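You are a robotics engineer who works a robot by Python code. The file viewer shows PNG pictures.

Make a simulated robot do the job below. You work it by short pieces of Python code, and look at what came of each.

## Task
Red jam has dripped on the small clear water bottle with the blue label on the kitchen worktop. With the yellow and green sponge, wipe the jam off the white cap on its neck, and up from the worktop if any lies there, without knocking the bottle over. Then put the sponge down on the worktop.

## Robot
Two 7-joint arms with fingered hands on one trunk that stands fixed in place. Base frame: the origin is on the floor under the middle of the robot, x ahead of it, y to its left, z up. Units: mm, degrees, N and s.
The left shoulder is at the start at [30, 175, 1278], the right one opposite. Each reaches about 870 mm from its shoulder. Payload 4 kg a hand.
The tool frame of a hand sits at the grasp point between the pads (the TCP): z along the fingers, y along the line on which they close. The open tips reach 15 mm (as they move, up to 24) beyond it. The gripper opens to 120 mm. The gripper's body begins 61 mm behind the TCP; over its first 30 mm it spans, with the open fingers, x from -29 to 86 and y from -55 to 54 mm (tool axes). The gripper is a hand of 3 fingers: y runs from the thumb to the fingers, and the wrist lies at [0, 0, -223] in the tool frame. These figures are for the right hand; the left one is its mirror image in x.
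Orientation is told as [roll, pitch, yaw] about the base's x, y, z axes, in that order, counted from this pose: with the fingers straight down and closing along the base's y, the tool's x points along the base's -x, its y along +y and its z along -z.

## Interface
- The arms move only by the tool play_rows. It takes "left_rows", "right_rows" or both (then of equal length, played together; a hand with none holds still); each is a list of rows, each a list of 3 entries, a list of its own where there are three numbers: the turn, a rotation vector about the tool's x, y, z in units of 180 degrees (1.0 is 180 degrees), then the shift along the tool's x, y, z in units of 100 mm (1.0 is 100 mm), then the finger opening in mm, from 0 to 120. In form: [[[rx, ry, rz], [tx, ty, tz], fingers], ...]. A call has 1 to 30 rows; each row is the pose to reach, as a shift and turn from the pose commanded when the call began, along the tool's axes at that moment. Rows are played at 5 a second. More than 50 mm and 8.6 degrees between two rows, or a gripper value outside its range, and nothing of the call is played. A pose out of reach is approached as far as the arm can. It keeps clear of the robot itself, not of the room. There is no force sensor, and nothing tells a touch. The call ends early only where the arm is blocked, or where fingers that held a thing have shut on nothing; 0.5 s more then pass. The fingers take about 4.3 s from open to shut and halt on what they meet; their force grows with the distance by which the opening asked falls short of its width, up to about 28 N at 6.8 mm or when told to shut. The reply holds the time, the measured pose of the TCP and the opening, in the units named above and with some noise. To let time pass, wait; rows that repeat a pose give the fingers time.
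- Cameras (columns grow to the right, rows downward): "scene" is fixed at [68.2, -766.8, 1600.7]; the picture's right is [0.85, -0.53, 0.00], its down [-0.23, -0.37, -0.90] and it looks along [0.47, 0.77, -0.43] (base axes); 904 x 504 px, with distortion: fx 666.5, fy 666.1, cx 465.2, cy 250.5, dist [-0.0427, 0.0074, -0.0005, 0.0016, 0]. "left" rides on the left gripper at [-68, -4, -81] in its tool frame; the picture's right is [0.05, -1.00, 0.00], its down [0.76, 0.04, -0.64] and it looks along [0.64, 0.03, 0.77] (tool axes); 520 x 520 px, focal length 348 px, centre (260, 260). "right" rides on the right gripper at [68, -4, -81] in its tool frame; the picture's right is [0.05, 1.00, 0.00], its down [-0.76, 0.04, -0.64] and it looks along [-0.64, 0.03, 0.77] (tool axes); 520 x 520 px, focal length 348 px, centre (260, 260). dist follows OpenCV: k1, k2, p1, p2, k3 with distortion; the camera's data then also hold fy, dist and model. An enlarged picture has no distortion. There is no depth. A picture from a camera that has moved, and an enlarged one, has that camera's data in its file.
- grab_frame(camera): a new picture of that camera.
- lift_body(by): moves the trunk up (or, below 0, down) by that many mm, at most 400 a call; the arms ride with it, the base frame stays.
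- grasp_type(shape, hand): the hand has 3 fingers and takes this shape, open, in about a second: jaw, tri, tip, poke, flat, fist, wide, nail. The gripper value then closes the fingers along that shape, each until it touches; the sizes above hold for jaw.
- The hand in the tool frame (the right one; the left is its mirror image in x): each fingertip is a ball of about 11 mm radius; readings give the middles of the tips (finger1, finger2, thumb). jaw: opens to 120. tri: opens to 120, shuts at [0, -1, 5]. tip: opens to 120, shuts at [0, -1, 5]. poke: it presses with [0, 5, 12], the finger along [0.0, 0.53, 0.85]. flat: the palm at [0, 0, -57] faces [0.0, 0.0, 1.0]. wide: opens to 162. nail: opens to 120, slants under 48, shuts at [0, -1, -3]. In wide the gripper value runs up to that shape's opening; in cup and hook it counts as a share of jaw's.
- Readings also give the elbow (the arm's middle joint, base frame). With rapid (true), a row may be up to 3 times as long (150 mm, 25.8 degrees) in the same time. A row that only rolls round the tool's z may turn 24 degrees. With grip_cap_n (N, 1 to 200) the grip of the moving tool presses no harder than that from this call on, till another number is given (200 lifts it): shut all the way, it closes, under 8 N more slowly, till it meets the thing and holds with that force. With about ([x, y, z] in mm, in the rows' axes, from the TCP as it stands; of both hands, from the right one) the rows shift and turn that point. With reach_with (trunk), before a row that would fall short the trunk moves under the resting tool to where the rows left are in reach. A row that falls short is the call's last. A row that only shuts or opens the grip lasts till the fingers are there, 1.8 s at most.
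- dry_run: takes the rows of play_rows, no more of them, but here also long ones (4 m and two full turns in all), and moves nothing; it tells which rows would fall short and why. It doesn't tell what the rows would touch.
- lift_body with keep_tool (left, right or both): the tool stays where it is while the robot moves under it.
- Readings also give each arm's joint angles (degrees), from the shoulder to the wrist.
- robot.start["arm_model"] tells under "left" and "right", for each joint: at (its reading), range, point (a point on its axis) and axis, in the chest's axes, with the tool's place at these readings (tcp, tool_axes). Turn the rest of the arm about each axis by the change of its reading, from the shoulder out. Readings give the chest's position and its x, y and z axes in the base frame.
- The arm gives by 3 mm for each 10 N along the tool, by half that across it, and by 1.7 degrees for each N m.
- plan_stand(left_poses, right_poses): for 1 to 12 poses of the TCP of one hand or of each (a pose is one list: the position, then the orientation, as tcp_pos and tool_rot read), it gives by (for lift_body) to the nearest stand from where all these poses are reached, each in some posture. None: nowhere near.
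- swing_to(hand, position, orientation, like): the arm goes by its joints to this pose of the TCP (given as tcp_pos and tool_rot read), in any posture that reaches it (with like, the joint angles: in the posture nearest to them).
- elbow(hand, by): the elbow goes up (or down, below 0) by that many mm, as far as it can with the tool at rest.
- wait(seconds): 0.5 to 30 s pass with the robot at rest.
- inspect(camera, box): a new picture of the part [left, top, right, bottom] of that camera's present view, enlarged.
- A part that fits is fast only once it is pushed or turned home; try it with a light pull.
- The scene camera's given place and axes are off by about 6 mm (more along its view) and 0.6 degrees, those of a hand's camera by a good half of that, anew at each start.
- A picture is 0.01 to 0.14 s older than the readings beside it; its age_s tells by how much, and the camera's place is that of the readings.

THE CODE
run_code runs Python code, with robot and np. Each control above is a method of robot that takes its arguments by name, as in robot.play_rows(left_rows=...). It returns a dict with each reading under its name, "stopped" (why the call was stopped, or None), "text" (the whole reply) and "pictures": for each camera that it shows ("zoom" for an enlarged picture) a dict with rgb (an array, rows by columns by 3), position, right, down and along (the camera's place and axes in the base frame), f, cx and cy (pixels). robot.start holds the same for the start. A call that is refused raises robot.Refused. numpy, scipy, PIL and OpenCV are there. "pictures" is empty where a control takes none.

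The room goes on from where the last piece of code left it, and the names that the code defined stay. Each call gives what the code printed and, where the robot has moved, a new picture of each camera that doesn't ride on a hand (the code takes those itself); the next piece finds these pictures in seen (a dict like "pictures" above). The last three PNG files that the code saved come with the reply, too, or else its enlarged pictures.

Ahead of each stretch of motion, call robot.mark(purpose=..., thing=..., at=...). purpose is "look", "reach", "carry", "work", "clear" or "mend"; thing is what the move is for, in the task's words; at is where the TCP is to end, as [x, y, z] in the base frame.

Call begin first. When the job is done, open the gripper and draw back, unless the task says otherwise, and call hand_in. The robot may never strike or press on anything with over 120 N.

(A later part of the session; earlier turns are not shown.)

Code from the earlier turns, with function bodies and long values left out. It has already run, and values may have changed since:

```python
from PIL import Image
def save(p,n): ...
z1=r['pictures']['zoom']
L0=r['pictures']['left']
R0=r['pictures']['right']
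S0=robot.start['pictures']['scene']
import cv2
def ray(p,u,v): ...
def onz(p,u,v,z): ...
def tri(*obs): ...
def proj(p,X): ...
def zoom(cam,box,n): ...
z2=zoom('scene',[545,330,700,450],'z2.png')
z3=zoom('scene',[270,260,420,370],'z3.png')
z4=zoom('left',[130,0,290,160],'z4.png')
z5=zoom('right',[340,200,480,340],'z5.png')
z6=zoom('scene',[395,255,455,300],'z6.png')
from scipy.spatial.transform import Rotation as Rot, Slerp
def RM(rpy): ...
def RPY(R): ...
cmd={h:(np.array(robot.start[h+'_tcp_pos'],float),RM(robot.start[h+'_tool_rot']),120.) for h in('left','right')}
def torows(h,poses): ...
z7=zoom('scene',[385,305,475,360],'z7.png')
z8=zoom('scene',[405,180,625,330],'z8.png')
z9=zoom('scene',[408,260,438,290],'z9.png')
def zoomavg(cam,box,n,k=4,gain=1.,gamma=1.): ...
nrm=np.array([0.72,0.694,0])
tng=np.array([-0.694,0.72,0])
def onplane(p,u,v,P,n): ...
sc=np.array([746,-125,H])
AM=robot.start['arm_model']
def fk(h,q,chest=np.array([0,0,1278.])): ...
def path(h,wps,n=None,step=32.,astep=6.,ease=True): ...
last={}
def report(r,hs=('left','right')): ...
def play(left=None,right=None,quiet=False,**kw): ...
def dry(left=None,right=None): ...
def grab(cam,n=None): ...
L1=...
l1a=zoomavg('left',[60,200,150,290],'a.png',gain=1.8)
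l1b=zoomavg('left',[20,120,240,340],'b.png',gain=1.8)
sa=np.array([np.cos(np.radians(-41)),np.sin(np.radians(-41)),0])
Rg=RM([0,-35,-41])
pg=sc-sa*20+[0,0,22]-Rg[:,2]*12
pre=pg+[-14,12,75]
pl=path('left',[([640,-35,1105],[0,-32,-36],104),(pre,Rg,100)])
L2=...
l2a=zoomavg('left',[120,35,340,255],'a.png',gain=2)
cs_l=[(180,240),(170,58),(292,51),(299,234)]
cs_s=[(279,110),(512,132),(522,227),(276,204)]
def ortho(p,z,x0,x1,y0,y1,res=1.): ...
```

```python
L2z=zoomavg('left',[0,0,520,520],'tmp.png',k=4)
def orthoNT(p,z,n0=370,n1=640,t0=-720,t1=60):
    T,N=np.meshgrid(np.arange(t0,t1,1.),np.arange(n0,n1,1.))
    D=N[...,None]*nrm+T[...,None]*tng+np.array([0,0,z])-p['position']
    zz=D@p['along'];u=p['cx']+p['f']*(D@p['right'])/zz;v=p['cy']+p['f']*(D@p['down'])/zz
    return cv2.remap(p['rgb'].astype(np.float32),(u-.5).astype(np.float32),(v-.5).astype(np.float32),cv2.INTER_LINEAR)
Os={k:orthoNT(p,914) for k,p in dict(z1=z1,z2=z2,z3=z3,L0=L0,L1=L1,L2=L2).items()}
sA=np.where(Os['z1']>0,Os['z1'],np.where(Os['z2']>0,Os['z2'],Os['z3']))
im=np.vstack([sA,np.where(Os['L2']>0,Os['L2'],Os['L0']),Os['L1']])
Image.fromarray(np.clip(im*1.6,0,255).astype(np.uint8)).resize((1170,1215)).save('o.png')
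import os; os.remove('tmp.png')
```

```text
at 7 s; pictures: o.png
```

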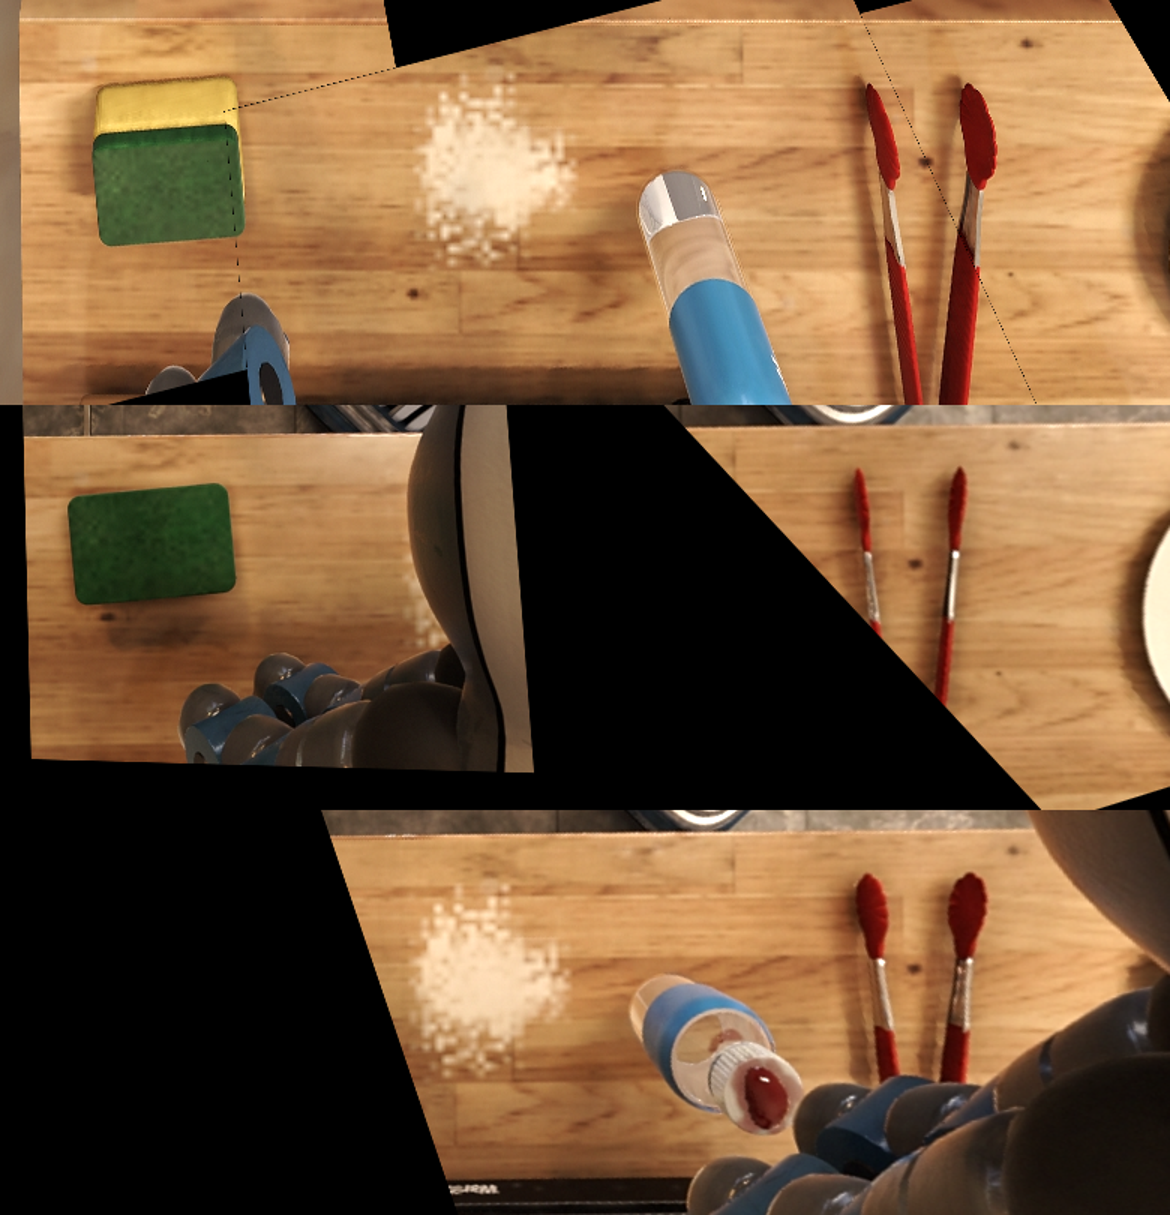

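```python
from scipy.optimize import least_squares
def W(px,py,z=914): return (370+py)*nrm+(-720+px)*tng+np.array([0,0,z])
def hp(a):
    g=a.mean(2).astype(np.float32); return cv2.GaussianBlur(g,(0,0),1)-cv2.GaussianBlur(g,(0,0),6)
V=dict(z1=z1,z2=z2,z3=z3,L0=L0,L1=L1,L2=L2); HP={k:hp(v) for k,v in Os.items()}
def match(a,b,x,y,r=14,s=12):
    T=HP[a][y-r:y+r+1,x-r:x+r+1]; S=HP[b][y-r-s:y+r+s+1,x-r-s:x+r+s+1]
    c=cv2.matchTemplate(S,T,cv2.TM_CCOEFF_NORMED); c2=cv2.resize(c,None,fx=9,fy=9,interpolation=cv2.INTER_CUBIC)
    j,i=np.unravel_index(c2.argmax(),c2.shape); return x+(i-4)/9-s,y+(j-4)/9-s,c2.max()
def camof(p):
    return p.get('cam')
for p in (z1,z2,z3,z6,z7,z8,z9,S0): p['cam']='scene'
for p in (L0,L1,L2,z4,l1a,l1b,l2a): p['cam']='left'
for p in (R0,z5): p['cam']='right'
pts=[]  # (onplane, [(pic,u,v)])
for a,bs,x,y,r in [('z3',['L0','L1'],617,107,9),('z3',['L0','L1'],685,29,8),('z1',['L1'],320,60,16),('z1',['L1'],370,115,16),('z1',['L1'],310,160,16),('z1',['L1'],288,110,14),('z1',['L1'],495,42,16),('z3',['L1'],540,105,20),('z1',['L1'],380,185,22),('z2',['L2'],215,95,25),('z3',['L0'],710,110,25)]:
    obs=[(V[a],*proj(V[a],W(x,y)))]
    for b in bs:
        u,v,c=match(a,b,x,y,r); print(a,b,x,y,round(u-x,1),round(v-y,1),round(float(c),2))
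        if c>0.6: obs.append((V[b],*proj(V[b],W(u,v))))
    if len(obs)>1: pts.append((True,obs))
pts.append((True,[(z2,651,383),(z5,168,289),(L2,*proj(L2,W(16,20)))]))
pts.append((False,[(z2,637,463),(z5,147,243)]))
pts.append((False,[(l1a,246,252),(z9,452,178)]))
for a,b in zip(cs_l,cs_s): pts.append((False,[(L2,*a),(z2,*b)]))
edge=[(L0,317,1),(L0,100,267),(L1,366,1),(L1,215,418),(L2,365,1),(L2,338,430),(z2,651,383),(z2,0,277),(z3,0,433)]
ci=dict(scene=0,left=1,right=2)
def corr(p,E,cam=None):
    e=E[ci[cam or p['cam']]]; B=np.array([p['right'],p['down'],p['along']]).T
    B2=B@Rot.from_rotvec(np.radians(e[3:])).as_matrix()
    q=dict(p); q.update(position=p['position']+B@e[:3],right=B2[:,0],down=B2[:,1],along=B2[:,2]); return q
def BA():
    X0=np.array([tri(*o)[0] for _,o in pts])
    sig=np.array([[4,4,7,.4,.4,.4],[2,2,3,.25,.25,.25],[2,2,3,.25,.25,.25]])
    def res(x):
        E=x[:18].reshape(3,6);Hh,th,dd=x[18:21];X=x[21:].reshape(-1,3);r=list((E/sig).ravel())
        for (pl_,o),Xi in zip(pts,X):
            if pl_: r.append((Xi[2]-Hh)/.1)
            for p,u,v in o:
                oo,d=ray(corr(p,E),u,v); r+=list(np.cross(Xi-oo,d)/(0.7 if pl_ else 1.0))
        for p,u,v in edge:
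            Y=onz(corr(p,E),u,v,Hh); r.append((Y[0]*np.cos(th)+Y[1]*np.sin(th)-dd)/1.5)
        return np.array(r)
    s=least_squares(res,np.r_[np.zeros(18),914,np.radians(44),385,X0.ravel()],loss='soft_l1')
    cov=np.linalg.inv(s.jac.T@s.jac)
    print(np.array2string(s.x[:18].reshape(3,6),precision=2),'H',s.x[18],'+-',np.sqrt(cov[18,18]),np.degrees(s.x[19]),s.x[20],'cost',s.cost)
    return s.x[:18].reshape(3,6),s.x[18],s.x[21:].reshape(-1,3)
E,Hh,X=BA(); print(X[-7:])
```

```text
z3 L0 617 107 -6.9 -2.1 0.99
z3 L1 617 107 -7.4 -2.2 0.99
z3 L0 685 29 -8.4 -2.2 0.99
z3 L1 685 29 -9.2 -2.1 0.99
z1 L1 320 60 -3.6 1.3 0.99
z1 L1 370 115 -4.2 0.4 1.0
z1 L1 310 160 -3.4 0.8 1.0
z1 L1 288 110 -3.4 1.4 0.99
z1 L1 495 42 -5.3 -0.2 0.99
z3 L1 540 105 -6.2 -1.1 0.98
z1 L1 380 185 -3.8 0.6 0.97
z2 L2 215 95 -6.8 4.2 0.89
z3 L0 710 110 -9.3 -3.6 0.98
[[ 0.11  1.26 -2.19 -0.08  0.18 -0.47]
 [-2.05 -0.99  0.37  0.11 -0.13 -0.13]
 [ 0.   -0.7   0.09  0.13 -0.   -0.05]] H 907.3110114245965 +- 2.66945491449914 44.66042234230778 383.99128784641573 cost 13.532994471676464
[[ 776.7 -242.6  907.3]
 [ 779.9 -242.1  867.3]
 [ 556.8  156.2 1056.4]
 [ 745.4  -65.7  937. ]
 [ 815.8 -128.9  939. ]
 [ 773.8 -176.8  938.8]
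 [ 702.1 -115.2  937.5]]
at 7 s; pictures: none, as the robot has not moved
```

```python
sang=-41.2
sa=np.array([np.cos(np.radians(sang)),np.sin(np.radians(sang)),0]); sb=np.array([-sa[1],sa[0],0])
Rg=Rot.from_rotvec(sa*np.radians(3)).as_matrix()@RM([0,-37,sang]); print(RPY(Rg),Rg*100)
off=np.array([-2.7,-2.4,-0.1])
def gpose(c,Hs):
    p=np.array([c[0],c[1],0])-sa*21-Rg[:,2]*5
    low=Rg@np.array([15,42.5,6.3]); p[2]=Hs+12-low[2]; return p
pg=gpose([758,-122.3],909); print(pg, np.linalg.norm(pg-Rg[:,2]*223-[30,175,1154]))
dry(left=[(pg-off,Rg,90)])
pl=path('left',[(pg-off+[0,0,42],Rg,90)],step=20)
if dry(left=pl):
    play(left=pl); L3=grab('left','l3.png'); L3['cam']='left'
```

```text
[  3.8 -36.9 -43.5] [[-58.   65.8  48. ]
 [ 55.   75.1 -36.5]
 [-60.1   5.2 -79.8]]
[ 739.8 -106.6  932.8] 636.5564503349925
every row is in reach
left fingertips at the last pose, as now bent (base frame): [[792.0, -70.0, 942.0], [774.0, -54.0, 924.0], [700.0, -154.0, 928.0]]
every row is in reach
left fingertips at the last pose, as now bent (base frame): [[792.0, -70.0, 984.0], [774.0, -53.0, 966.0], [700.0, -154.0, 970.0]]
clock 8.1 stopped None chest [0.9, -0.3, 1154.1]
left [741.7, -105.8, 976.6] [3.3, -36.8, -43.6] w 87.9 err [-0.8 -1.6  1.7] q [-14.2, 82.2, 12.3, 29.4, -21.7, 41.2, 68.1] elbow [350.2, 96.5, 1195.1] tips [[-15.1, 53.3, 4.4], [15.0, 54.3, 4.4], [-0.5, -55.5, 3.7]]
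right [404.6, -505.3, 1191.4] [0.0, 0.0, 0.0] w 120.0 err [0.3 0.1 0.2] q [21.6, 16.7, -12.2, 71.1, -13.4, 81.6, -122.3] elbow [146.5, -332.3, 1423.7] tips [[15.5, 70.3, 4.9], [-14.8, 70.0, 4.8], [-0.5, -72.0, 3.2]]
at 8 s; pictures: scene, l3.png
```

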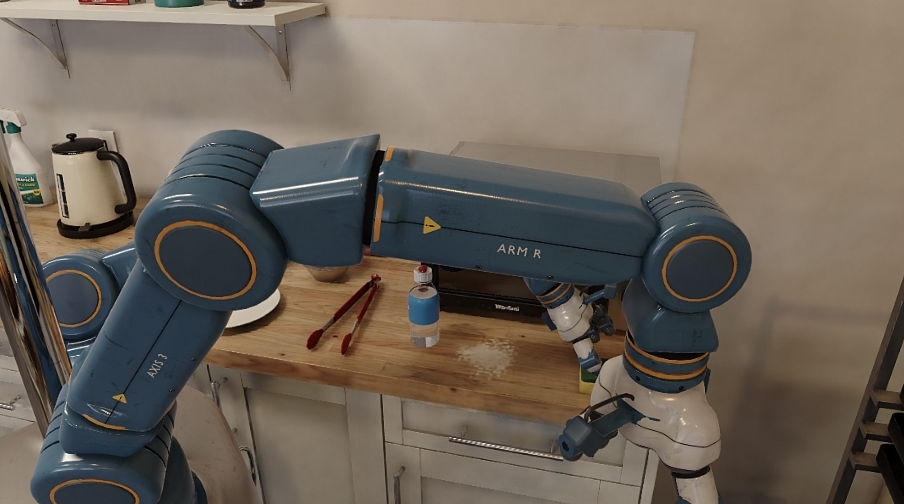

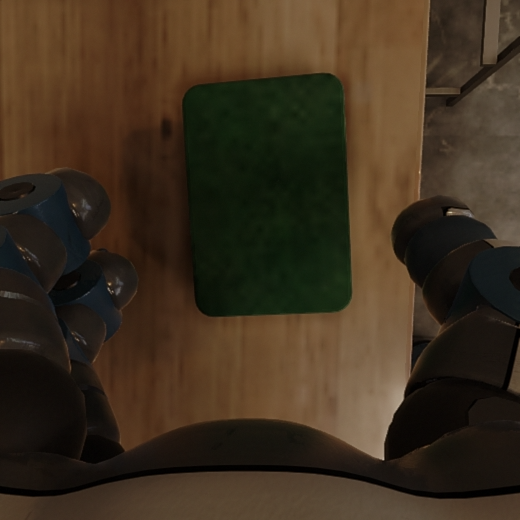

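```python
L3b=grab('left');L3b['cam']='left'; print(L3['position'],L3b['position'],L2['position'],L2z['position'],L2z['f'],L2z['cx'])
L2z['cam']='left'
def greenrect(p,z):
    a=cv2.GaussianBlur(p['rgb'].astype(np.float32),(0,0),.8); m=((a[...,1]>a[...,0]*0.92+1)&(a[...,1]>a[...,2]*1.5)).astype(np.uint8)
    m=cv2.morphologyEx(m,cv2.MORPH_OPEN,np.ones((5,5)))
    c=max(cv2.findContours(m,cv2.RETR_EXTERNAL,cv2.CHAIN_APPROX_NONE)[0],key=cv2.contourArea)[:,0]
    P=np.array([onz(p,u+.5,v+.5,z)[:2] for u,v in c],np.float32)
    return np.round(np.hstack(cv2.minAreaRect(P)),1),round(cv2.contourArea(P)**.5,2)
for z in (934,937,940,943,946):
    print(z,greenrect(corr(L2z,E),z),greenrect(corr(L3b,E),z))
print('knot',tri((corr(L2z,E),156.5,94.5),(corr(L3b,E),166.5,128.5)))
for z in range(900,920,3):
    a=hp(orthoNT(corr(L2z,E),z,395,560,-700,-560));b=hp(orthoNT(corr(L3b,E),z,395,560,-700,-560))
    # grain profile across the top strip beyond the sponge
    pa=a[:,5:22].mean(1);pb=b[:,5:22].mean(1);x=np.arange(len(pa))-82.
    best=max((np.corrcoef(pa[8:-8],np.interp(x*s+d,x,pb)[8:-8])[0,1],s,d) for s in np.arange(.97,1.03,.002) for d in np.arange(-4,4,.2))
    print(z,np.array2string(np.array(best),precision=3))
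```

```text
[ 740.2 -116.6 1082. ] [ 740.2 -116.6 1082. ] [ 712.8 -108.4 1128.9] [ 712.8 -108.4 1128.9] 347.9 260.0
934 (array([ 760.6, -122.5,   66. ,   97. ,   49.4]), 78.95) (array([ 761.1, -121.2,   67.3,   98.4,   49.2]), 80.42)
937 (array([ 759.9, -122.2,   65. ,   95.5,   49.4]), 77.74) (array([ 760.7, -121.1,   66. ,   96.5,   49.2]), 78.79)
940 (array([ 759.2, -122. ,   63.9,   94. ,   49.4]), 76.52) (array([ 760.4, -121. ,   64.6,   94.5,   49.2]), 77.16)
943 (array([ 758.5, -121.8,   62.9,   92.5,   49.4]), 75.3) (array([ 760. , -120.9,   63.2,   92.5,   49.2]), 75.52)
946 (array([ 757.8, -121.5,   61.9,   91. ,   49.4]), 74.08) (array([ 759.6, -120.8,   61.9,   90.5,   49.2]), 73.89)
knot (array([ 816.7, -111.1,  924.1]), [0.7865210671953146, 0.7865210671954762])
900 [0.903 1.014 1.2  ]
903 [0.938 1.01  1.4  ]
906 [0.963 1.008 1.4  ]
909 [0.971 1.004 1.4  ]
912 [0.976 1.002 1.6  ]
915 [0.977 0.998 1.6  ]
918 [0.978 0.994 1.8  ]
at 8 s; pictures: none, as the robot has not moved
```

```python
def toolpose(h): return np.array(last[h+'_tcp_pos']),RM(last[h+'_tool_rot'])
p,R=toolpose('left')
im=cv2.resize(np.clip(L3b['rgb'].astype(float)*2.2,0,255).astype(np.uint8),None,fx=2,fy=2,interpolation=cv2.INTER_CUBIC)
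for t in last['left_fingertips']:
    X=p+R@np.array(t); d=X-L3b['position']; D=np.linalg.norm(d); d/=D
    a=np.cross(d,[1,0,0]);a/=np.linalg.norm(a);b=np.cross(d,a)
    for th in np.arange(0,6.28,.15):
        u=proj(L3b,X+11*(a*np.cos(th)+b*np.sin(th)))*2; cv2.circle(im,(int(u[0]),int(u[1])),1,(0,255,0),-1)
Image.fromarray(im).save('a.png')
print(R.T@(L3b['position']-p))
```

```text
[-68.2  -4.2 -81. ]
at 8 s; pictures: a.png
```

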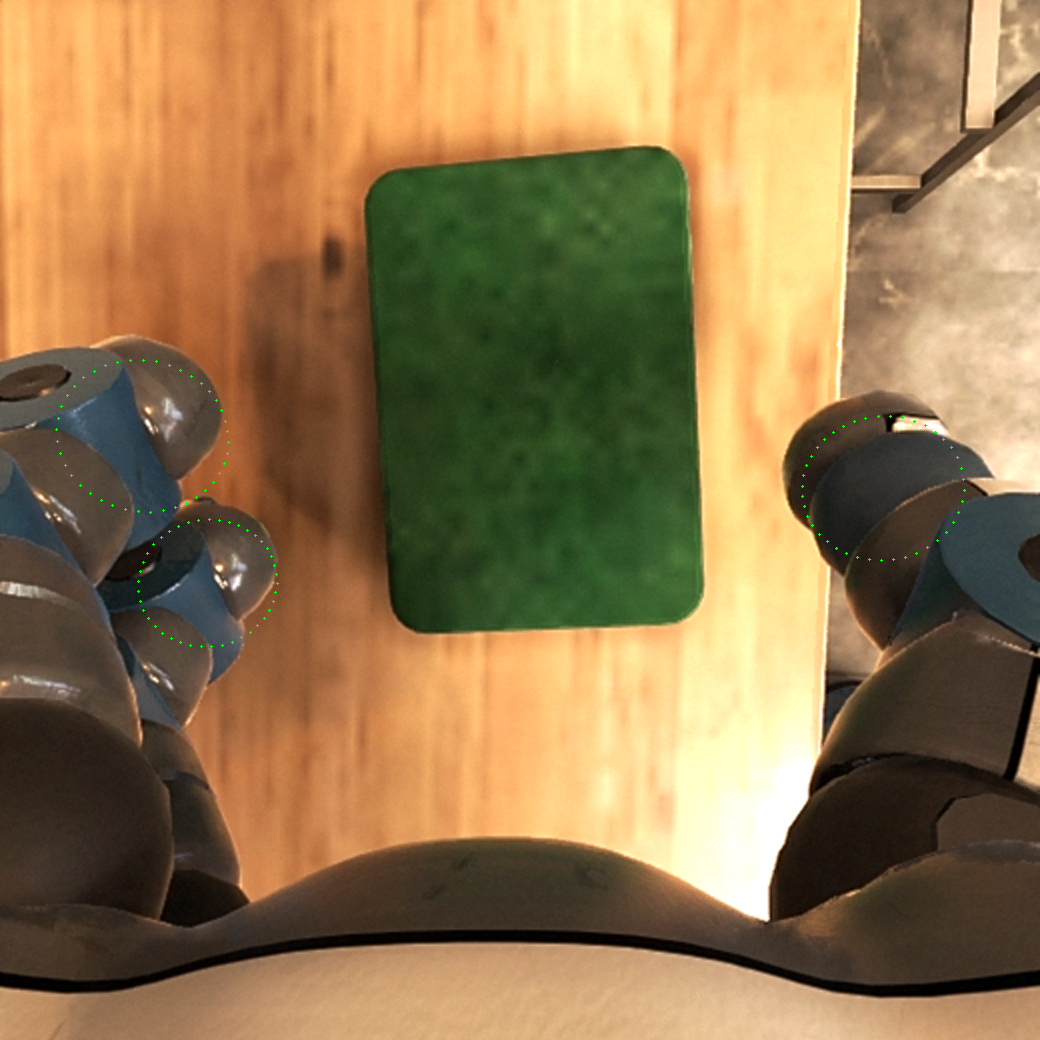

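```python
off=np.array([-1.0,-1.6,1.2])
def gpose(c,Hs):
    p=np.array([c[0],c[1],0])-sa*20-Rg[:,2]*4
    low=Rg@np.array([15,42.5,4.6]); p[2]=Hs+12-low[2]; return p
pg=gpose([756,-122],913); print(pg)
pl=path('left',[(pg-off,Rg,82)],step=12)
if dry(left=pl):
    play(left=pl); L4=grab('left','l4.png'); L4['cam']='left'
    for z in (940,943,946): print(z,greenrect(L2z,z),greenrect(L3b,z),greenrect(L4,z))
    zoomavg('scene',[550,350,640,410],'a.png',gain=1.6,k=2)
```

```text
[ 739.  -107.4  935.5]
every row is in reach
left fingertips at the last pose, as now bent (base frame): [[785.0, -77.0, 943.0], [767.0, -60.0, 925.0], [704.0, -150.0, 929.0]]
clock 9.6 stopped None chest [1.0, -0.3, 1154.1]
left [739.0, -107.8, 934.7] [3.4, -36.8, -43.4] w 83.0 err [-1.  -2.   0.4] q [-13.1, 85.1, 11.6, 30.9, -21.6, 36.8, 67.9] elbow [354.9, 94.9, 1174.2] tips [[-14.9, 51.6, 4.7], [15.3, 51.1, 4.4], [0.2, -53.1, 3.0]]
right [404.7, -505.3, 1191.3] [0.0, 0.0, 0.0] w 120.0 err [0.4 0.1 0.1] q [21.6, 16.7, -12.2, 71.1, -13.4, 81.6, -122.3] elbow [146.5, -332.3, 1423.7] tips [[15.5, 70.3, 4.9], [-14.8, 70.0, 4.8], [-0.5, -72.0, 3.2]]
940 (array([ 756.5, -123. ,   64. ,   94.1,   49.3]), 76.6) (array([ 757.7, -121.9,   64.7,   94.6,   49.1]), 77.25) (array([ 757.4, -121.8,   64.5,   94.7,   49.1]), 77.05)
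943 (array([ 755.8, -122.8,   63. ,   92.6,   49.3]), 75.38) (array([ 757.4, -121.8,   63.3,   92.6,   49.1]), 75.62) (array([ 756.7, -121.7,   62.5,   91.8,   49.1]), 74.74)
946 (array([ 755.1, -122.5,   62. ,   91.1,   49.3]), 74.16) (array([ 757. , -121.6,   62. ,   90.6,   49.1]), 73.99) (array([ 756.1, -121.5,   60.6,   89. ,   49.1]), 72.42)
at 10 s; pictures: scene, l4.png, a.png
```

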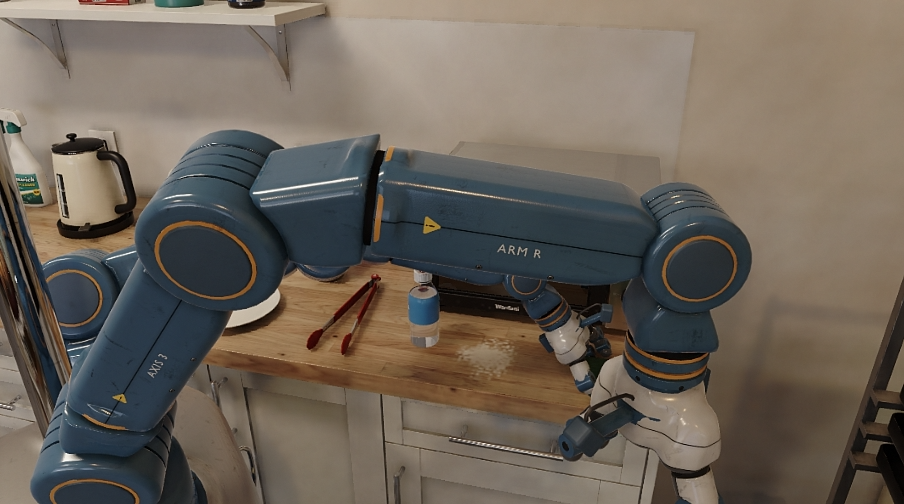

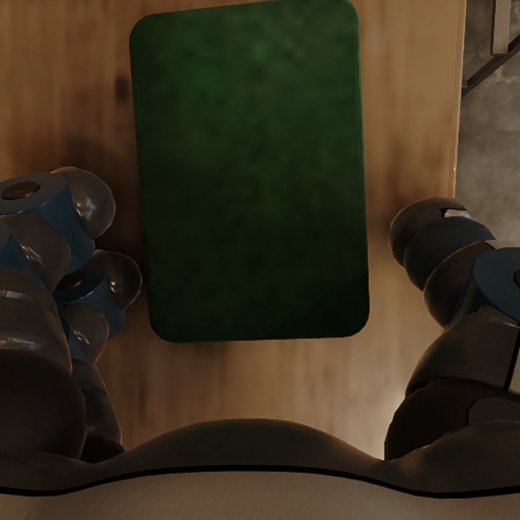

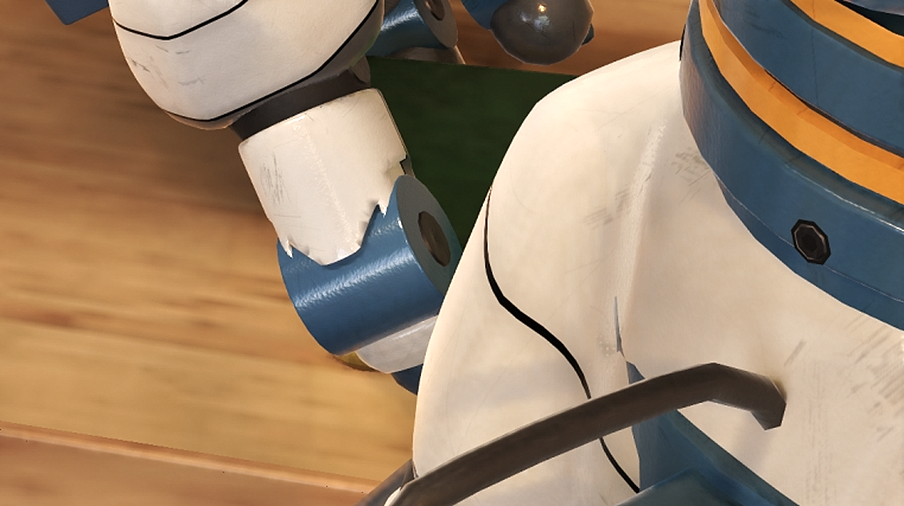

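```python
p=cmd['left'][0]+[0,0,-1.5]
r=play(left=[(p,Rg,76),(p,Rg,45)],grip_cap_n=20)
L5=grab('left','l5.png'); print(greenrect(L5,941))
_=zoomavg('scene',[550,340,640,400],'a.png',gain=1.6,k=2)
```

```text
clock 11.3 stopped None chest [0.9, -0.3, 1154.1]
left [737.9, -106.8, 933.9] [3.5, -36.9, -43.6] w 40.7 err [-2.1 -1.   1.1] q [-13.2, 85.5, 11.6, 30.3, -21.6, 36.9, 67.8] elbow [351.7, 93.1, 1174.8] tips [[-15.4, 29.1, 3.6], [14.5, 29.8, 4.3], [-0.2, -26.7, 1.2]]
right [404.6, -505.3, 1191.3] [0.0, 0.0, 0.0] w 120.0 err [0.3 0.1 0.1] q [21.6, 16.7, -12.2, 71.1, -13.4, 81.6, -122.3] elbow [146.5, -332.3, 1423.7] tips [[15.5, 70.3, 4.9], [-14.8, 70.0, 4.8], [-0.5, -72.0, 3.2]]
(array([ 751.9, -121.6,   63.3,   96. ,   47.1]), 71.54)
at 12 s; pictures: scene, l5.png, a.png
```

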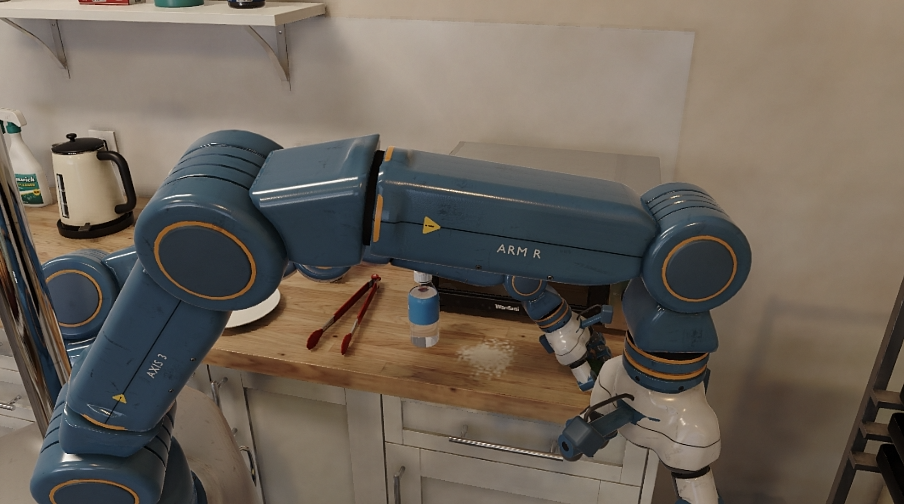

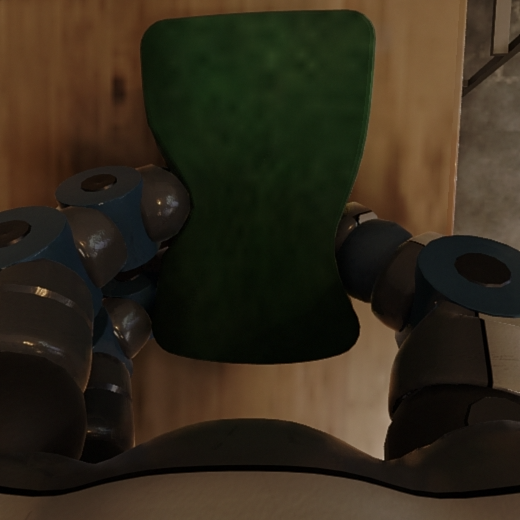

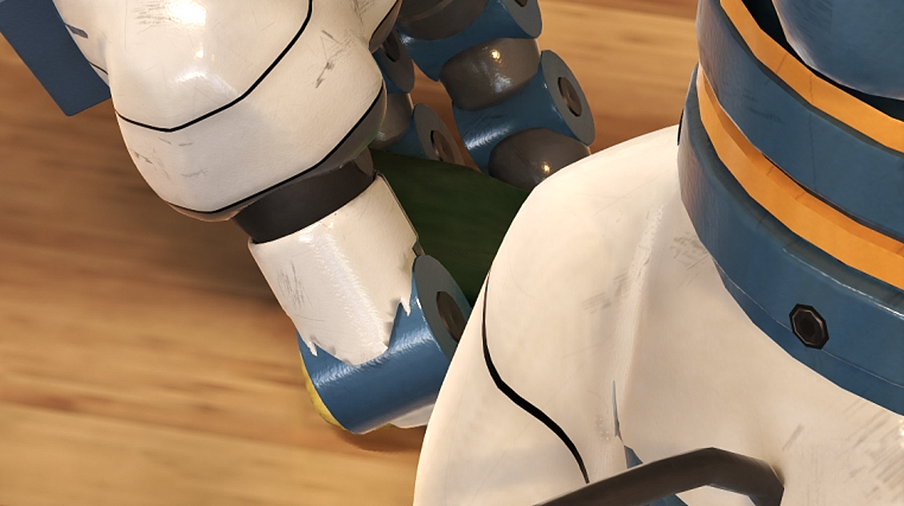

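```python
H=912.5; B=np.array([555.,154.,0])
def Rz(a): return Rot.from_euler('z',a,degrees=True).as_matrix()
SP0=-42.5   # sponge heading in the grasp
def RL(yaw): return Rz(yaw-SP0)@Rg
Rr=RM([0,-85,75]); gr=B+[0,0,975]
pre_r=gr-Rr[:,2]*115+[0,0,18]
pl=path('left',[([722,-93,1010],Rg,45),([610,20,1140],RL(-35),45),([505,150,1155],RL(-22),45),([505,245,1108],RL(-10),45)],n=25)
pr=path('right',[([450,-260,1110],[0,-50,35],110),(pre_r,Rr,96)],n=25)
dry(left=pl,right=pr)
dry(left=pl+[pl[-1]],right=pr+[(gr,Rr,96)])
for a,b in list(zip(pl,pr))[::2]: print(a[0],b[0],RPY(b[1]),b[0]-b[1][:,2]*223)
```

```text
right hand would fall short: row 24, 25 (row 24: joint 2, 7 at its end (1 is at the shoulder); short by 16.0 mm and 3.0 degrees; another posture of the arm reaches the last pose; with reach_with the robot looks for a place from which the rows are in reach)
left fingertips at the last pose, as now bent (base frame): [[522.0, 271.0, 1116.0], [499.0, 277.0, 1098.0], [501.0, 214.0, 1105.0]]
right fingertips at the last pose, as now bent (base frame): [[458.0, 65.0, 988.0], [459.0, 68.0, 1018.0], [595.0, 28.0, 1004.0]]
right hand would fall short: row 24, 25, 26 (row 24: joint 2, 7 at its end (1 is at the shoulder); short by 16.0 mm and 3.0 degrees; another posture of the arm reaches the last pose; with reach_with the robot looks for a place from which the rows are in reach)
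left fingertips at the last pose, as now bent (base frame): [[522.0, 271.0, 1116.0], [499.0, 277.0, 1098.0], [501.0, 214.0, 1105.0]]
right fingertips at the last pose, as now bent (base frame): [[488.0, 176.0, 960.0], [489.0, 179.0, 990.0], [625.0, 139.0, 976.0]]
[ 737.9 -104.5  944.2] [ 405.9 -495.7 1188.1] [ 0.6 -2.   1.4] [ 398.  -498.2 1410.9]
[ 731.7 -100.6  974.6] [ 410.3 -469.5 1179.6] [ 1.8 -7.8  5. ] [ 380.9 -479.1 1400.4]
[ 721.4  -92.5 1011.8] [ 416.1 -435.6 1168.5] [  2.6 -15.4   9.6] [ 359.3 -455.4 1383.3]
[ 704.   -75.6 1050.8] [ 423.2 -395.  1155.2] [  2.6 -24.6  15.3] [ 336.6 -429.3 1357.9]
[ 678.3  -49.  1087.4] [ 431.8 -348.7 1139.9] [  1.9 -34.4  22. ] [ 317.9 -402.6 1323.9]
[ 644.4  -14.  1118.9] [ 442.  -297.5 1122.8] [  0.6 -43.9  29.6] [ 308.7 -376.2 1283.3]
[ 603.8   25.9 1143. ] [ 453.9 -242.4 1104. ] [ -0.1 -52.6  37.4] [ 313.  -349.6 1239.5]
[ 560.9   67.5 1158.1] [ 467.3 -184.8 1084. ] [  0.7 -60.   44.2] [ 330.9 -321.6 1195.4]
[ 525.4  109.5 1162.2] [ 481.4 -127.5 1063.8] [  2.9 -66.6  49.9] [ 358.2 -291.  1152.4]
[ 504.8  150.8 1154.8] [ 495.1  -73.4 1044.6] [  5.5 -72.4  54.5] [ 389.8 -258.2 1111.6]
[ 499.7  189.1 1138.9] [ 507.5  -25.1 1027.4] [  7.4 -77.6  59. ] [ 421.  -225.  1074.9]
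[ 501.9  221.4 1121.6] [ 517.9   14.6 1013.3] [  6.5 -81.9  65. ] [ 447.9 -194.8 1044.5]
[ 505.  245. 1108.] [ 525.3   43.3 1003. ] [ -0. -85.  75.] [ 467.9 -171.2 1022.5]
at 12 s; pictures: scene
```

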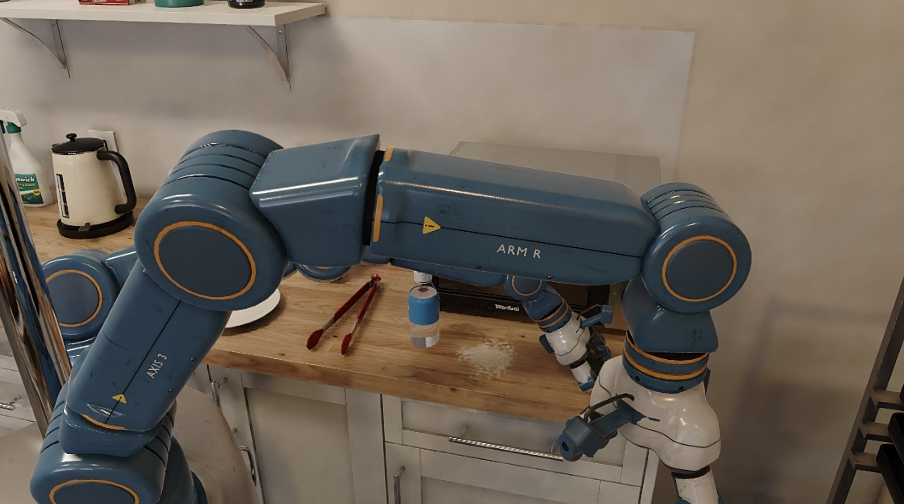

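```python
def ik(h,p,R,q0,chest,w=0.02,fix=None):
    rg=np.array(AM[h]['range'])
    def res(q):
        a,b,pts=fk(h,q,chest); r=np.r_[a-p,np.degrees(Rot.from_matrix(b@R.T).as_rotvec())*4,(q-q0)*w]
        return r
    s=least_squares(res,np.clip(q0,rg[:,0]+1.1,rg[:,1]-1.1),bounds=(rg[:,0]+1,rg[:,1]-1))
    return s.x,np.linalg.norm(s.fun[:6])
ch=np.array([1,0,1154.]); rng=np.random.default_rng(0); rg=np.array(AM['right']['range'])
for yaw in (45,70):
    R=RM([0,-85,yaw]); sols=[]
    for k in range(40):
        q,e=ik('right',gr,R,rng.uniform(rg[:,0],rg[:,1])*.8,ch,w=0.003)
        if e<.5 and q[1]>0: sols.append((fk('right',q,ch)[2][3],q))
    print('yaw',yaw)
    for el,q in sorted(sols,key=lambda s:-s[0][2]): print(' ',el.round(),q.round())
for yaw in (30,40,50,60,70):
  for pit in (-85,-78):
    R=RM([0,pit,yaw]); pre=gr-R[:,2]*100+[0,0,18]
    pr=path('right',[([450,-260,1110],[0,-50,yaw*.4],110),(pre,R,96)],n=25)
    print(yaw,pit,robot.dry_run(left_rows=torows('left',pl+[pl[-1]]),right_rows=torows('right',pr+[(gr,R,96)]))['text'].split('\n')[0][:170])
```

```text
yaw 45
  [ 309.  -46. 1287.] [-33.  70. -19. 108. -21. -74. -86.]
  [ 315.  -59. 1287.] [-30.  69. -16. 108. -22. -73. -89.]
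  [ 326.  -86. 1283.] [-24.  68.  -9. 108. 156.  70.  85.]
  [ 288.   -3. 1283.] [-42.  74. -29. 108. -17. -77. -77.]
  [ 285.    2. 1282.] [-43.  74. -30. 108. -16. -77. -75.]
  [ 332. -102. 1280.] [-21.  68.  -5. 108. -25. -69. -98.]
  [ 336. -114. 1276.] [ -18.   68.   -2.  108.  -26.  -68. -101.]
  [ 346. -147. 1263.] [ -11.   68.    6.  108.  -28.  -64. -108.]
  [ 352. -174. 1248.] [  -4.   69.   13.  108.  -29.  -61. -114.]
  [ 354. -182. 1242.] [  -2.   69.   16.  108.  -30.  -60. -116.]
  [ 354. -184. 1241.] [  -2.   69.   16.  108.  -30.  -60. -117.]
  [ 354. -185. 1240.] [  -2.   69.   16.  108.  -30.  -60. -117.]
  [ 358. -230. 1200.] [   9.   74.   29.  108.  -31.  -54. -130.]
  [ 357. -241. 1187.] [ 12.  76.  32. 108. 149.  52.  47.]
  [ 356. -249. 1177.] [  14.   77.   35.  108.  -31.  -51. -136.]
  [ 356. -252. 1172.] [ 15.  78.  36. 108. 149.  50.  43.]
  [ 356. -254. 1170.] [ 16.  78.  37. 108. 149.  50.  42.]
  [ 158.  134. 1134.] [-72. 110. -69. 108.   9. -81. -26.]
  [ 346. -281. 1120.] [ 24.  85.  47. 108. 151.  44.  28.]
  [ 345. -283. 1113.] [  25.   86.   48.  108.  -29.  -43. -154.]
  [ 345. -283. 1113.] [  25.   86.   48.  108.  -29.  -43. -154.]
  [ 342. -287. 1103.] [  26.   88.   50.  108.  -28.  -42. -157.]
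  [ 316. -299. 1030.] [ 35. 100.  61. 108. 160.  36.   0.]
  [ 310. -298. 1017.] [ 36. 102.  63. 108. 162.  35.  -5.]
  [ 305. -297. 1006.] [ 37. 104.  65. 108. -16. -34. 171.]
  [ 292. -293.  982.] [ 39. 109.  68. 108. -12. -32. 161.]
  [ 272. -281.  948.] [ 42. 117.  73. 108.  -4. -31. 145.]
  [ 270. -280.  946.] [ 42. 117.  74. 108.  -3. -31. 144.]
yaw 70
  [ 336.  -96. 1266.] [-22.  71. -20.  94. -59. -72. -72.]
  [ 335.  -92. 1266.] [-23.  71. -21.  94. 122.  73. 109.]
  [ 333.  -83. 1265.] [-25.  72. -23.  94. -57. -75. -70.]
  [ 340. -110. 1265.] [-19.  70. -16.  94. -61. -70. -73.]
  [ 328.  -66. 1264.] [-28.  73. -28.  94. -54. -78. -68.]
  [ 342. -121. 1264.] [-17.  69. -13.  94. -63. -68. -74.]
  [ 346. -138. 1261.] [-14.  69.  -8.  94. -65. -64. -76.]
  [ 321.  -46. 1260.] [-32.  75. -33.  94. 129.  81. 115.]
  [ 317.  -35. 1257.] [-34.  77. -36.  94. -49. -83. -64.]
  [ 350. -164. 1253.] [ -8.  68.  -1.  94. -69. -59. -79.]
  [ 308.  -12. 1248.] [-38.  80. -42.  94. 135.  87. 120.]
  [ 353. -186. 1244.] [ -3.  69.   6.  94. -72. -54. -81.]
  [ 355. -208. 1232.] [  2.  69.  13.  94. -76. -49. -82.]
  [ 355. -212. 1230.] [  3.  70.  14.  94. -76. -48. -83.]
  [ 355. -216. 1227.] [  4.  70.  15.  94. -77. -47. -83.]
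  [ 355. -217. 1226.] [  4.  70.  15.  94. 103.  47.  97.]
  [ 354. -244. 1204.] [11. 72. 24. 94. 98. 40. 95.]
  [ 354. -247. 1202.] [ 12.  73.  26.  94. -83. -39. -85.]
  [ 353. -255. 1193.] [ 14.  74.  28.  94. -85. -37. -86.]
  [ 352. -265. 1181.] [17. 75. 32. 94. 93. 34. 94.]
  [ 259.   69. 1173.] [ -52.   99.  -66.   94.  -21. -101.  -38.]
  [ 347. -283. 1156.] [22. 79. 40. 94. 87. 27. 94.]
  [ 222.   91. 1087.] [ -57.  117.  -84.   94.    2. -104.  -18.]
  [ 222.   91. 1087.] [ -57.  117.  -84.   94.    2. -104.  -18.]
  [ 222.   91. 1087.] [ -57.  117.  -84.   94.    2. -104.  -18.]
  [ 323. -312. 1066.] [ 34.  93.  60.  94.  41.   8. 123.]
  [ 318. -312. 1052.] [  35.   96.   63.   94. -163.   -7.  -35.]
  [ 314. -312. 1039.] [ 36.  98.  65.  94. -10.   6. 170.]
  [ 310. -311. 1028.] [  37.  100.   67.   94.  -32.    7. -171.]
  [ 309. -311. 1028.] [ 37. 100.  67.  94. 148.  -7.   9.]
  [ 297. -304.  997.] [ 40. 106.  74.  94. 115. -13.  36.]
  [ 274. -282.  951.] [ 42. 117.  84.  94.  96. -24.  46.]
30 -85 right hand would fall short: row 14, 15, 16, 17, 18, 19, 20, 21, 22, 23, 24, 25, 26 (row 14: joint 4 at its end (1 is at the shoulder); short by 19.0 mm and 2.0 degrees; 
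30 -78 right hand would fall short: row 14, 15, 16, 17, 18, 19, 20, 21, 22, 23, 24, 25, 26 (row 14: joint 4 at its end (1 is at the shoulder); short by 9.0 mm and 1.0 degrees; a
40 -85 right hand would fall short: row 21, 22, 23, 24, 25, 26 (row 21: joint 1, 7 at its end (1 is at the shoulder); short by 21.0 mm and 2.0 degrees; another posture of the ar
40 -78 right hand would fall short: row 20, 21, 22, 23, 24, 25, 26 (row 20: joint 1, 7 at its end (1 is at the shoulder); short by 15.0 mm and 1.0 degrees; another posture of th
50 -85 right hand would fall short: row 24, 25, 26 (row 24: joint 1, 7 at its end (1 is at the shoulder); short by 19.0 mm and 2.0 degrees; another posture of the arm reaches th
50 -78 right hand would fall short: row 22, 23, 24, 25, 26 (row 22: joint 1, 7 at its end (1 is at the shoulder); short by 23.0 mm and 2.0 degrees; another posture of the arm re
60 -85 right hand would fall short: row 25, 26 (row 25: joint 1, 2 at its end (1 is at the shoulder); short by 6.0 mm and 1.0 degrees; another posture of the arm reaches the las
60 -78 right hand would fall short: row 23, 24, 25, 26 (row 23: joint 1, 7 at its end (1 is at the shoulder); short by 16.0 mm and 2.0 degrees; another posture of the arm reache
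70 -85 right hand would fall short: row 24, 25, 26 (row 24: joint 2, 7 at its end (1 is at the shoulder); short by 10.0 mm and 2.0 degrees; another posture of the arm reaches th
70 -78 right hand would fall short: row 25, 26 (row 25: joint 1, 2 at its end (1 is at the shoulder); short by 10.0 mm and 1.0 degrees; another posture of the arm reaches the la
at 12 s; pictures: scene
```

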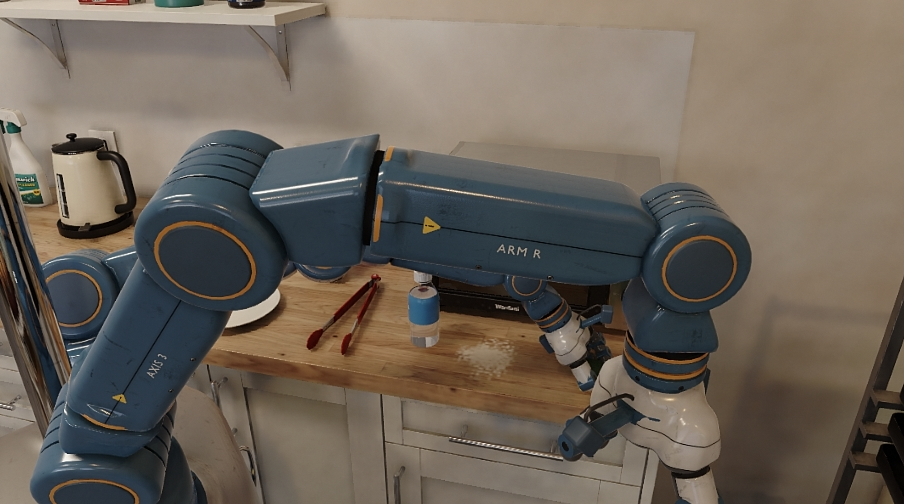

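```python
robot.mark(purpose='carry',thing='yellow and green sponge',at=[505,245,1108])
pl=path('left',[([722,-93,1010],Rg,45),([610,20,1140],RL(-35),45),([505,150,1155],RL(-22),45),([505,245,1108],RL(-10),45)],n=21)
if dry(left=pl):
    play(left=pl); L6=grab('left','l6.png')
```

```text
every row is in reach
left fingertips at the last pose, as now bent (base frame): [[522.0, 271.0, 1116.0], [499.0, 277.0, 1098.0], [501.0, 214.0, 1105.0]]
clock 16.2 stopped None chest [0.8, -0.4, 1153.7]
left [503.8, 242.2, 1109.3] [3.4, -37.0, -10.8] w 42.4 err [-1.2 -2.8  1.3] q [-8.2, 8.5, -14.1, 122.0, -35.3, 13.4, 100.4] elbow [114.1, 282.7, 1457.6] tips [[-14.7, 33.0, 5.8], [14.8, 34.1, 6.1], [0.2, -34.0, 4.0]]
right [404.6, -505.4, 1191.3] [0.0, 0.0, 0.0] w 120.0 err [0.3 0.  0.1] q [21.6, 16.7, -12.2, 71.0, -13.4, 81.7, -122.3] elbow [149.0, -331.1, 1425.2] tips [[15.5, 70.3, 4.9], [-14.8, 70.0, 4.8], [-0.5, -72.0, 3.2]]
at 16 s; pictures: scene, l6.png
```

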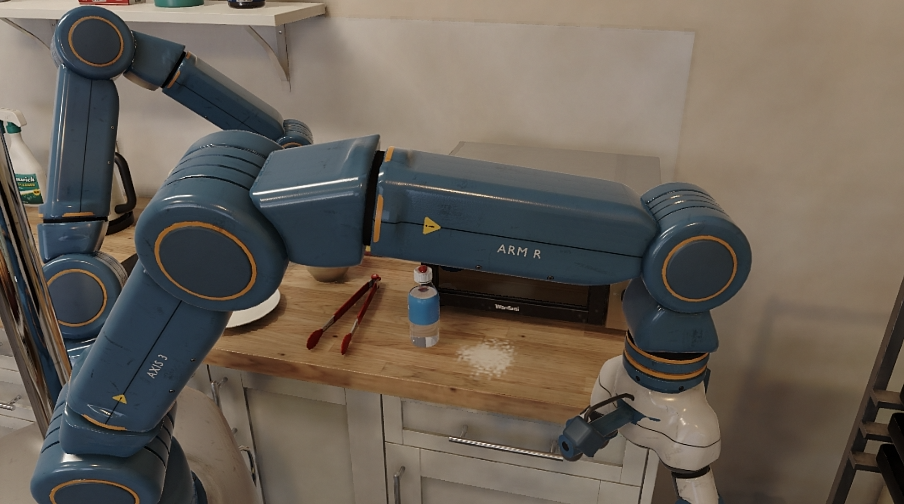

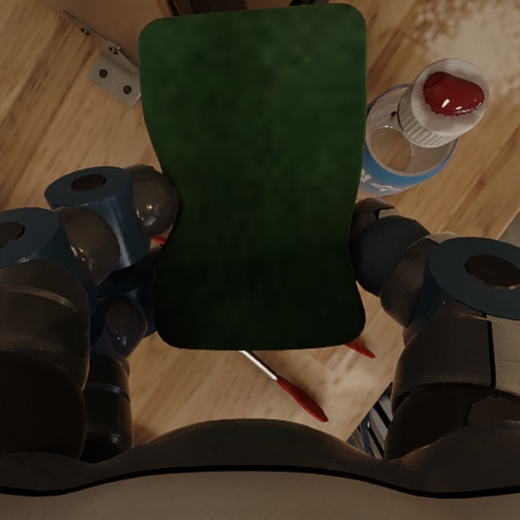

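```python
l6a=zoomavg('left',[385,45,505,165],'a.png',gain=1.8); l6a['cam']='left'
l6b=zoomavg('left',[330,20,520,210],'b.png',gain=1.8); l6b['cam']='left'
```

```text
at 16 s; pictures: a.png, b.png
```

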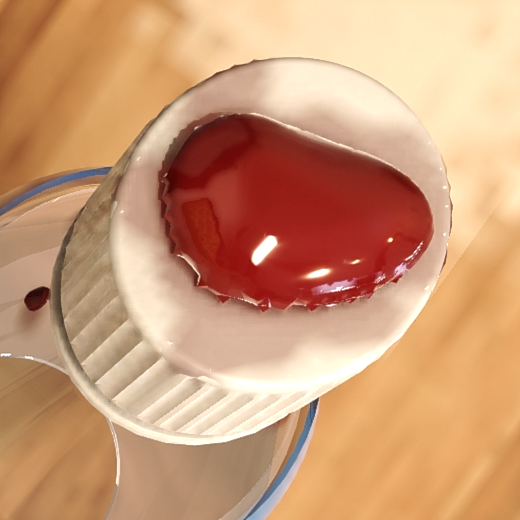

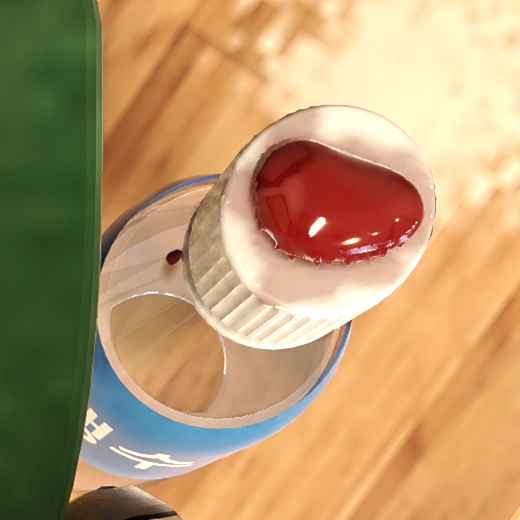

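```python
Z=np.zeros((3,6))
for EE in (Z,E):
    c=lambda p:corr(p,EE)
    print('cap',tri((c(l1a),246,252),(c(l6a),281,224)),tri((c(l1a),246,252),(c(l6a),281,224),(c(z9),452,178)))
    print('drop',tri((c(l6a),37,298),(c(z9),476,442)),tri((c(l6a),37,298),(c(l1a),472,180)))
    for z in (1030,1024,1018,1010): print(z,onz(c(l6a),37,298,z))
rim=[(300,58),(111,230),(270,392),(450,225),(165,108),(410,112),(395,335),(155,345)]
for z in (1052,1056,1060):
    P=np.array([onz(l6a,u,v,z)[:2] for u,v in rim]); s=least_squares(lambda x:np.linalg.norm(P-x[:2],axis=1)-x[2],[555,154,16]); print(z,s.x)
print([onz(l6a,u,v,1057) for u,v in [(163,185),(432,225),(240,114),(265,305)]])
```

```text
cap (array([ 554.3,  154.7, 1057. ]), [0.026968578065712127, 0.026968578065610455]) (array([ 553.6,  155.4, 1059.8]), [2.1128858897068663, 0.6999488298630566, 1.8398223567552399])
drop (array([ 561.6,  166.1, 1019.6]), [1.4259044779021317, 1.4259044779025158]) (array([ 557.2,  156.4, 1003.9]), [10.81561442002484, 10.815614420024826])
1030 [ 560.1  169.2 1030. ]
1024 [ 561.8  167.1 1024. ]
1018 [ 563.5  165.  1018. ]
1010 [ 565.8  162.2 1010. ]
cap (array([ 556.4,  156.7, 1056.2]), [0.06274708879378825, 0.06274708879360834]) (array([ 556.7,  156.5, 1056.1]), [0.3522406036616794, 0.35563547517725186, 0.6443969806506481])
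drop (array([ 565.9,  166.3, 1013.8]), [0.7590349899271256, 0.7590349899270495]) (array([ 559.5,  158.5, 1002.9]), [10.795209955335363, 10.795209955335498])
1030 [ 562.   171.6 1030. ]
1024 [ 563.7  169.5 1024. ]
1018 [ 565.4  167.4 1018. ]
1010 [ 567.7  164.7 1010. ]
1052 [555.6 152.6  16.3]
1056 [554.5 154.6  15.9]
1060 [553.3 156.6  15.5]
[array([ 560.4,  165. , 1057. ]), array([ 550.9,  141.1, 1057. ]), array([ 565.4,  156.8, 1057. ]), array([ 546.9,  157.5, 1057. ])]
at 16 s; pictures: none, as the robot has not moved
```

```python
B=np.array([555.5,155.7,0]); CAP=1056.5
Rr=RM([0,-84,70]); gr=B+[0,0,975]
pre_r=gr-Rr[:,2]*95+[0,0,18]
q0=np.array(last['right_joint angles'])
q1,e=ik('right',pre_r,Rr,np.array([24,76,34,98,-93,-30,-86.]),ch); print(pre_r,q1,e)
for u in np.linspace(0,1,11):
    p,R,pts=fk('right',q0+(q1-q0)*u,ch); print(p,RPY(R),'wrist',pts[5],'n',round(pts[5]@nrm),'elbow',pts[3])
```

```text
[ 523.2   66.9 1002.9] [ 30.1  64.7  35.7 107.4 -94.8 -32.8 -82.7] 0.0018057366880936498
[ 404.9 -504.5 1193.4] [-0. -0. -0.] wrist [ 404.7 -504.4 1416. ] n -59 elbow [ 148.  -332.2 1425.5]
[ 447.2 -507.9 1142. ] [-7.3 -0.9  4. ] wrist [ 441.9 -479.9 1362.7] n -15 elbow [ 172.2 -336.4 1411.1]
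[ 491.6 -498.1 1092.6] [-13.1  -3.2  10.2] wrist [ 470.8 -450.8 1309.2] n 26 elbow [ 195.  -340.  1394.7]
[ 536.5 -471.4 1045.6] [-17.   -7.   18.1] wrist [ 491.4 -417.5 1256.8] n 64 elbow [ 216.1 -343.1 1376.5]
[ 578.1 -425.4 1002.1] [-19.3 -12.5  27.3] wrist [ 504.  -380.8 1207.2] n 99 elbow [ 235.6 -345.5 1356.7]
[ 611.4 -359.9  964.8] [-20.  -19.8  36.9] wrist [ 508.9 -341.6 1161.6] n 129 elbow [ 253.2 -347.3 1335.5]
[ 631.  -277.6  937.9] [-19.4 -29.1  46.6] wrist [ 506.8 -300.8 1121.2] n 156 elbow [ 269.  -348.3 1313.1]
[ 632.6 -184.4  925.8] [-17.9 -40.4  55.6] wrist [ 498.7 -259.3 1087. ] n 179 elbow [ 282.8 -348.7 1289.6]
[614.3 -89.1 932.1] [-15.3 -53.6  63.8] wrist [ 485.3 -218.2 1059.6] n 198 elbow [ 294.6 -348.3 1265.4]
[576.7  -1.9 958.4] [-11.4 -68.2  70.6] wrist [ 467.9 -178.5 1039.3] n 213 elbow [ 304.5 -347.1 1240.5]
[ 523.2   66.9 1002.9] [ -0. -84.  70.] wrist [ 447.5 -141.1 1026.2] n 224 elbow [ 312.4 -345.2 1215.3]
at 16 s; pictures: none, as the robot has not moved
```

```python
def sm(x): x=np.clip(x,0,1); return .45*x+.55*(3*x*x-2*x**3)
def jpath(q1,n,k6,k5):
    out=[]
    for u in np.arange(1,n+1)/n:
        w=np.full(7,sm(u)); w[5]=sm(u/k6); w[4]=w[6]=sm((u-k5)/(1-k5))
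        p,R,pts=fk('right',q0+(q1-q0)*w,ch); out.append((p+(1-sm(u))*np.array([-.6,-.9,-2.2]),R,120-24*sm(u)))
    return out
for k6,k5 in ((.6,0),(.7,0),(.8,0),(.7,.3),(.8,.3)):
    pr=jpath(q1,26,k6,k5)
    print(k6,k5,'minz',min(p[0][2] for p in pr),'maxx',max(p[0][0] for p in pr),robot.dry_run(right_rows=torows('right',pr+[(gr,Rr,96)]))['text'].split('\n')[0][:170])
hi=np.array([510,30,1075.]);Rhi=RM([0,-80,70])
q2,e=ik('right',hi,Rhi,q1,ch);print(q2,e)
for u in np.linspace(0,1,11):
    p,R,pts=fk('right',q0+(q2-q0)*u,ch); print(p,RPY(R),'n',round(p@nrm))
```

```text
0.6 0 minz 999.911781698146 maxx 711.6341066697322 every row is in reach
0.7 0 minz 999.911781698146 maxx 694.5269379560151 every row is in reach
0.8 0 minz 985.3902029600802 maxx 674.5721683319134 every row is in reach
0.7 0.3 minz 1000.6500350156401 maxx 700.851659761213 every row is in reach
0.8 0.3 minz 986.7483539505577 maxx 678.115427552265 every row is in reach
[ 31.4  48.1  36.9 114.7 -98.1 -32.5 -69.2] 0.005198188388630905
[ 404.9 -504.5 1193.4] [-0. -0. -0.] n -59
[ 441.2 -510.5 1152.1] [-7.8 -1.7  2.4] n -37
[ 481.7 -504.6 1114.8] [-14.2  -5.    7.2] n -3
[ 525.  -483.  1081.2] [-19.   -9.8  14.1] n 43
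[ 567.2 -442.8 1051.8] [-21.9 -15.9  22.6] n 101
[ 602.9 -383.3 1027.9] [-23.2 -23.5  32.1] n 168
[ 625.8 -306.6 1012. ] [-23.  -32.4  42. ] n 238
[ 630.2 -218.  1007.1] [-21.2 -42.8  51.7] n 302
[ 612.3 -125.7 1015.6] [-18.  -54.5  60.9] n 354
[ 571.5  -39.6 1038.7] [-12.5 -67.   68.5] n 384
[ 510.   30. 1075.] [ -0. -80.  70.] n 388
at 16 s; pictures: scene
```

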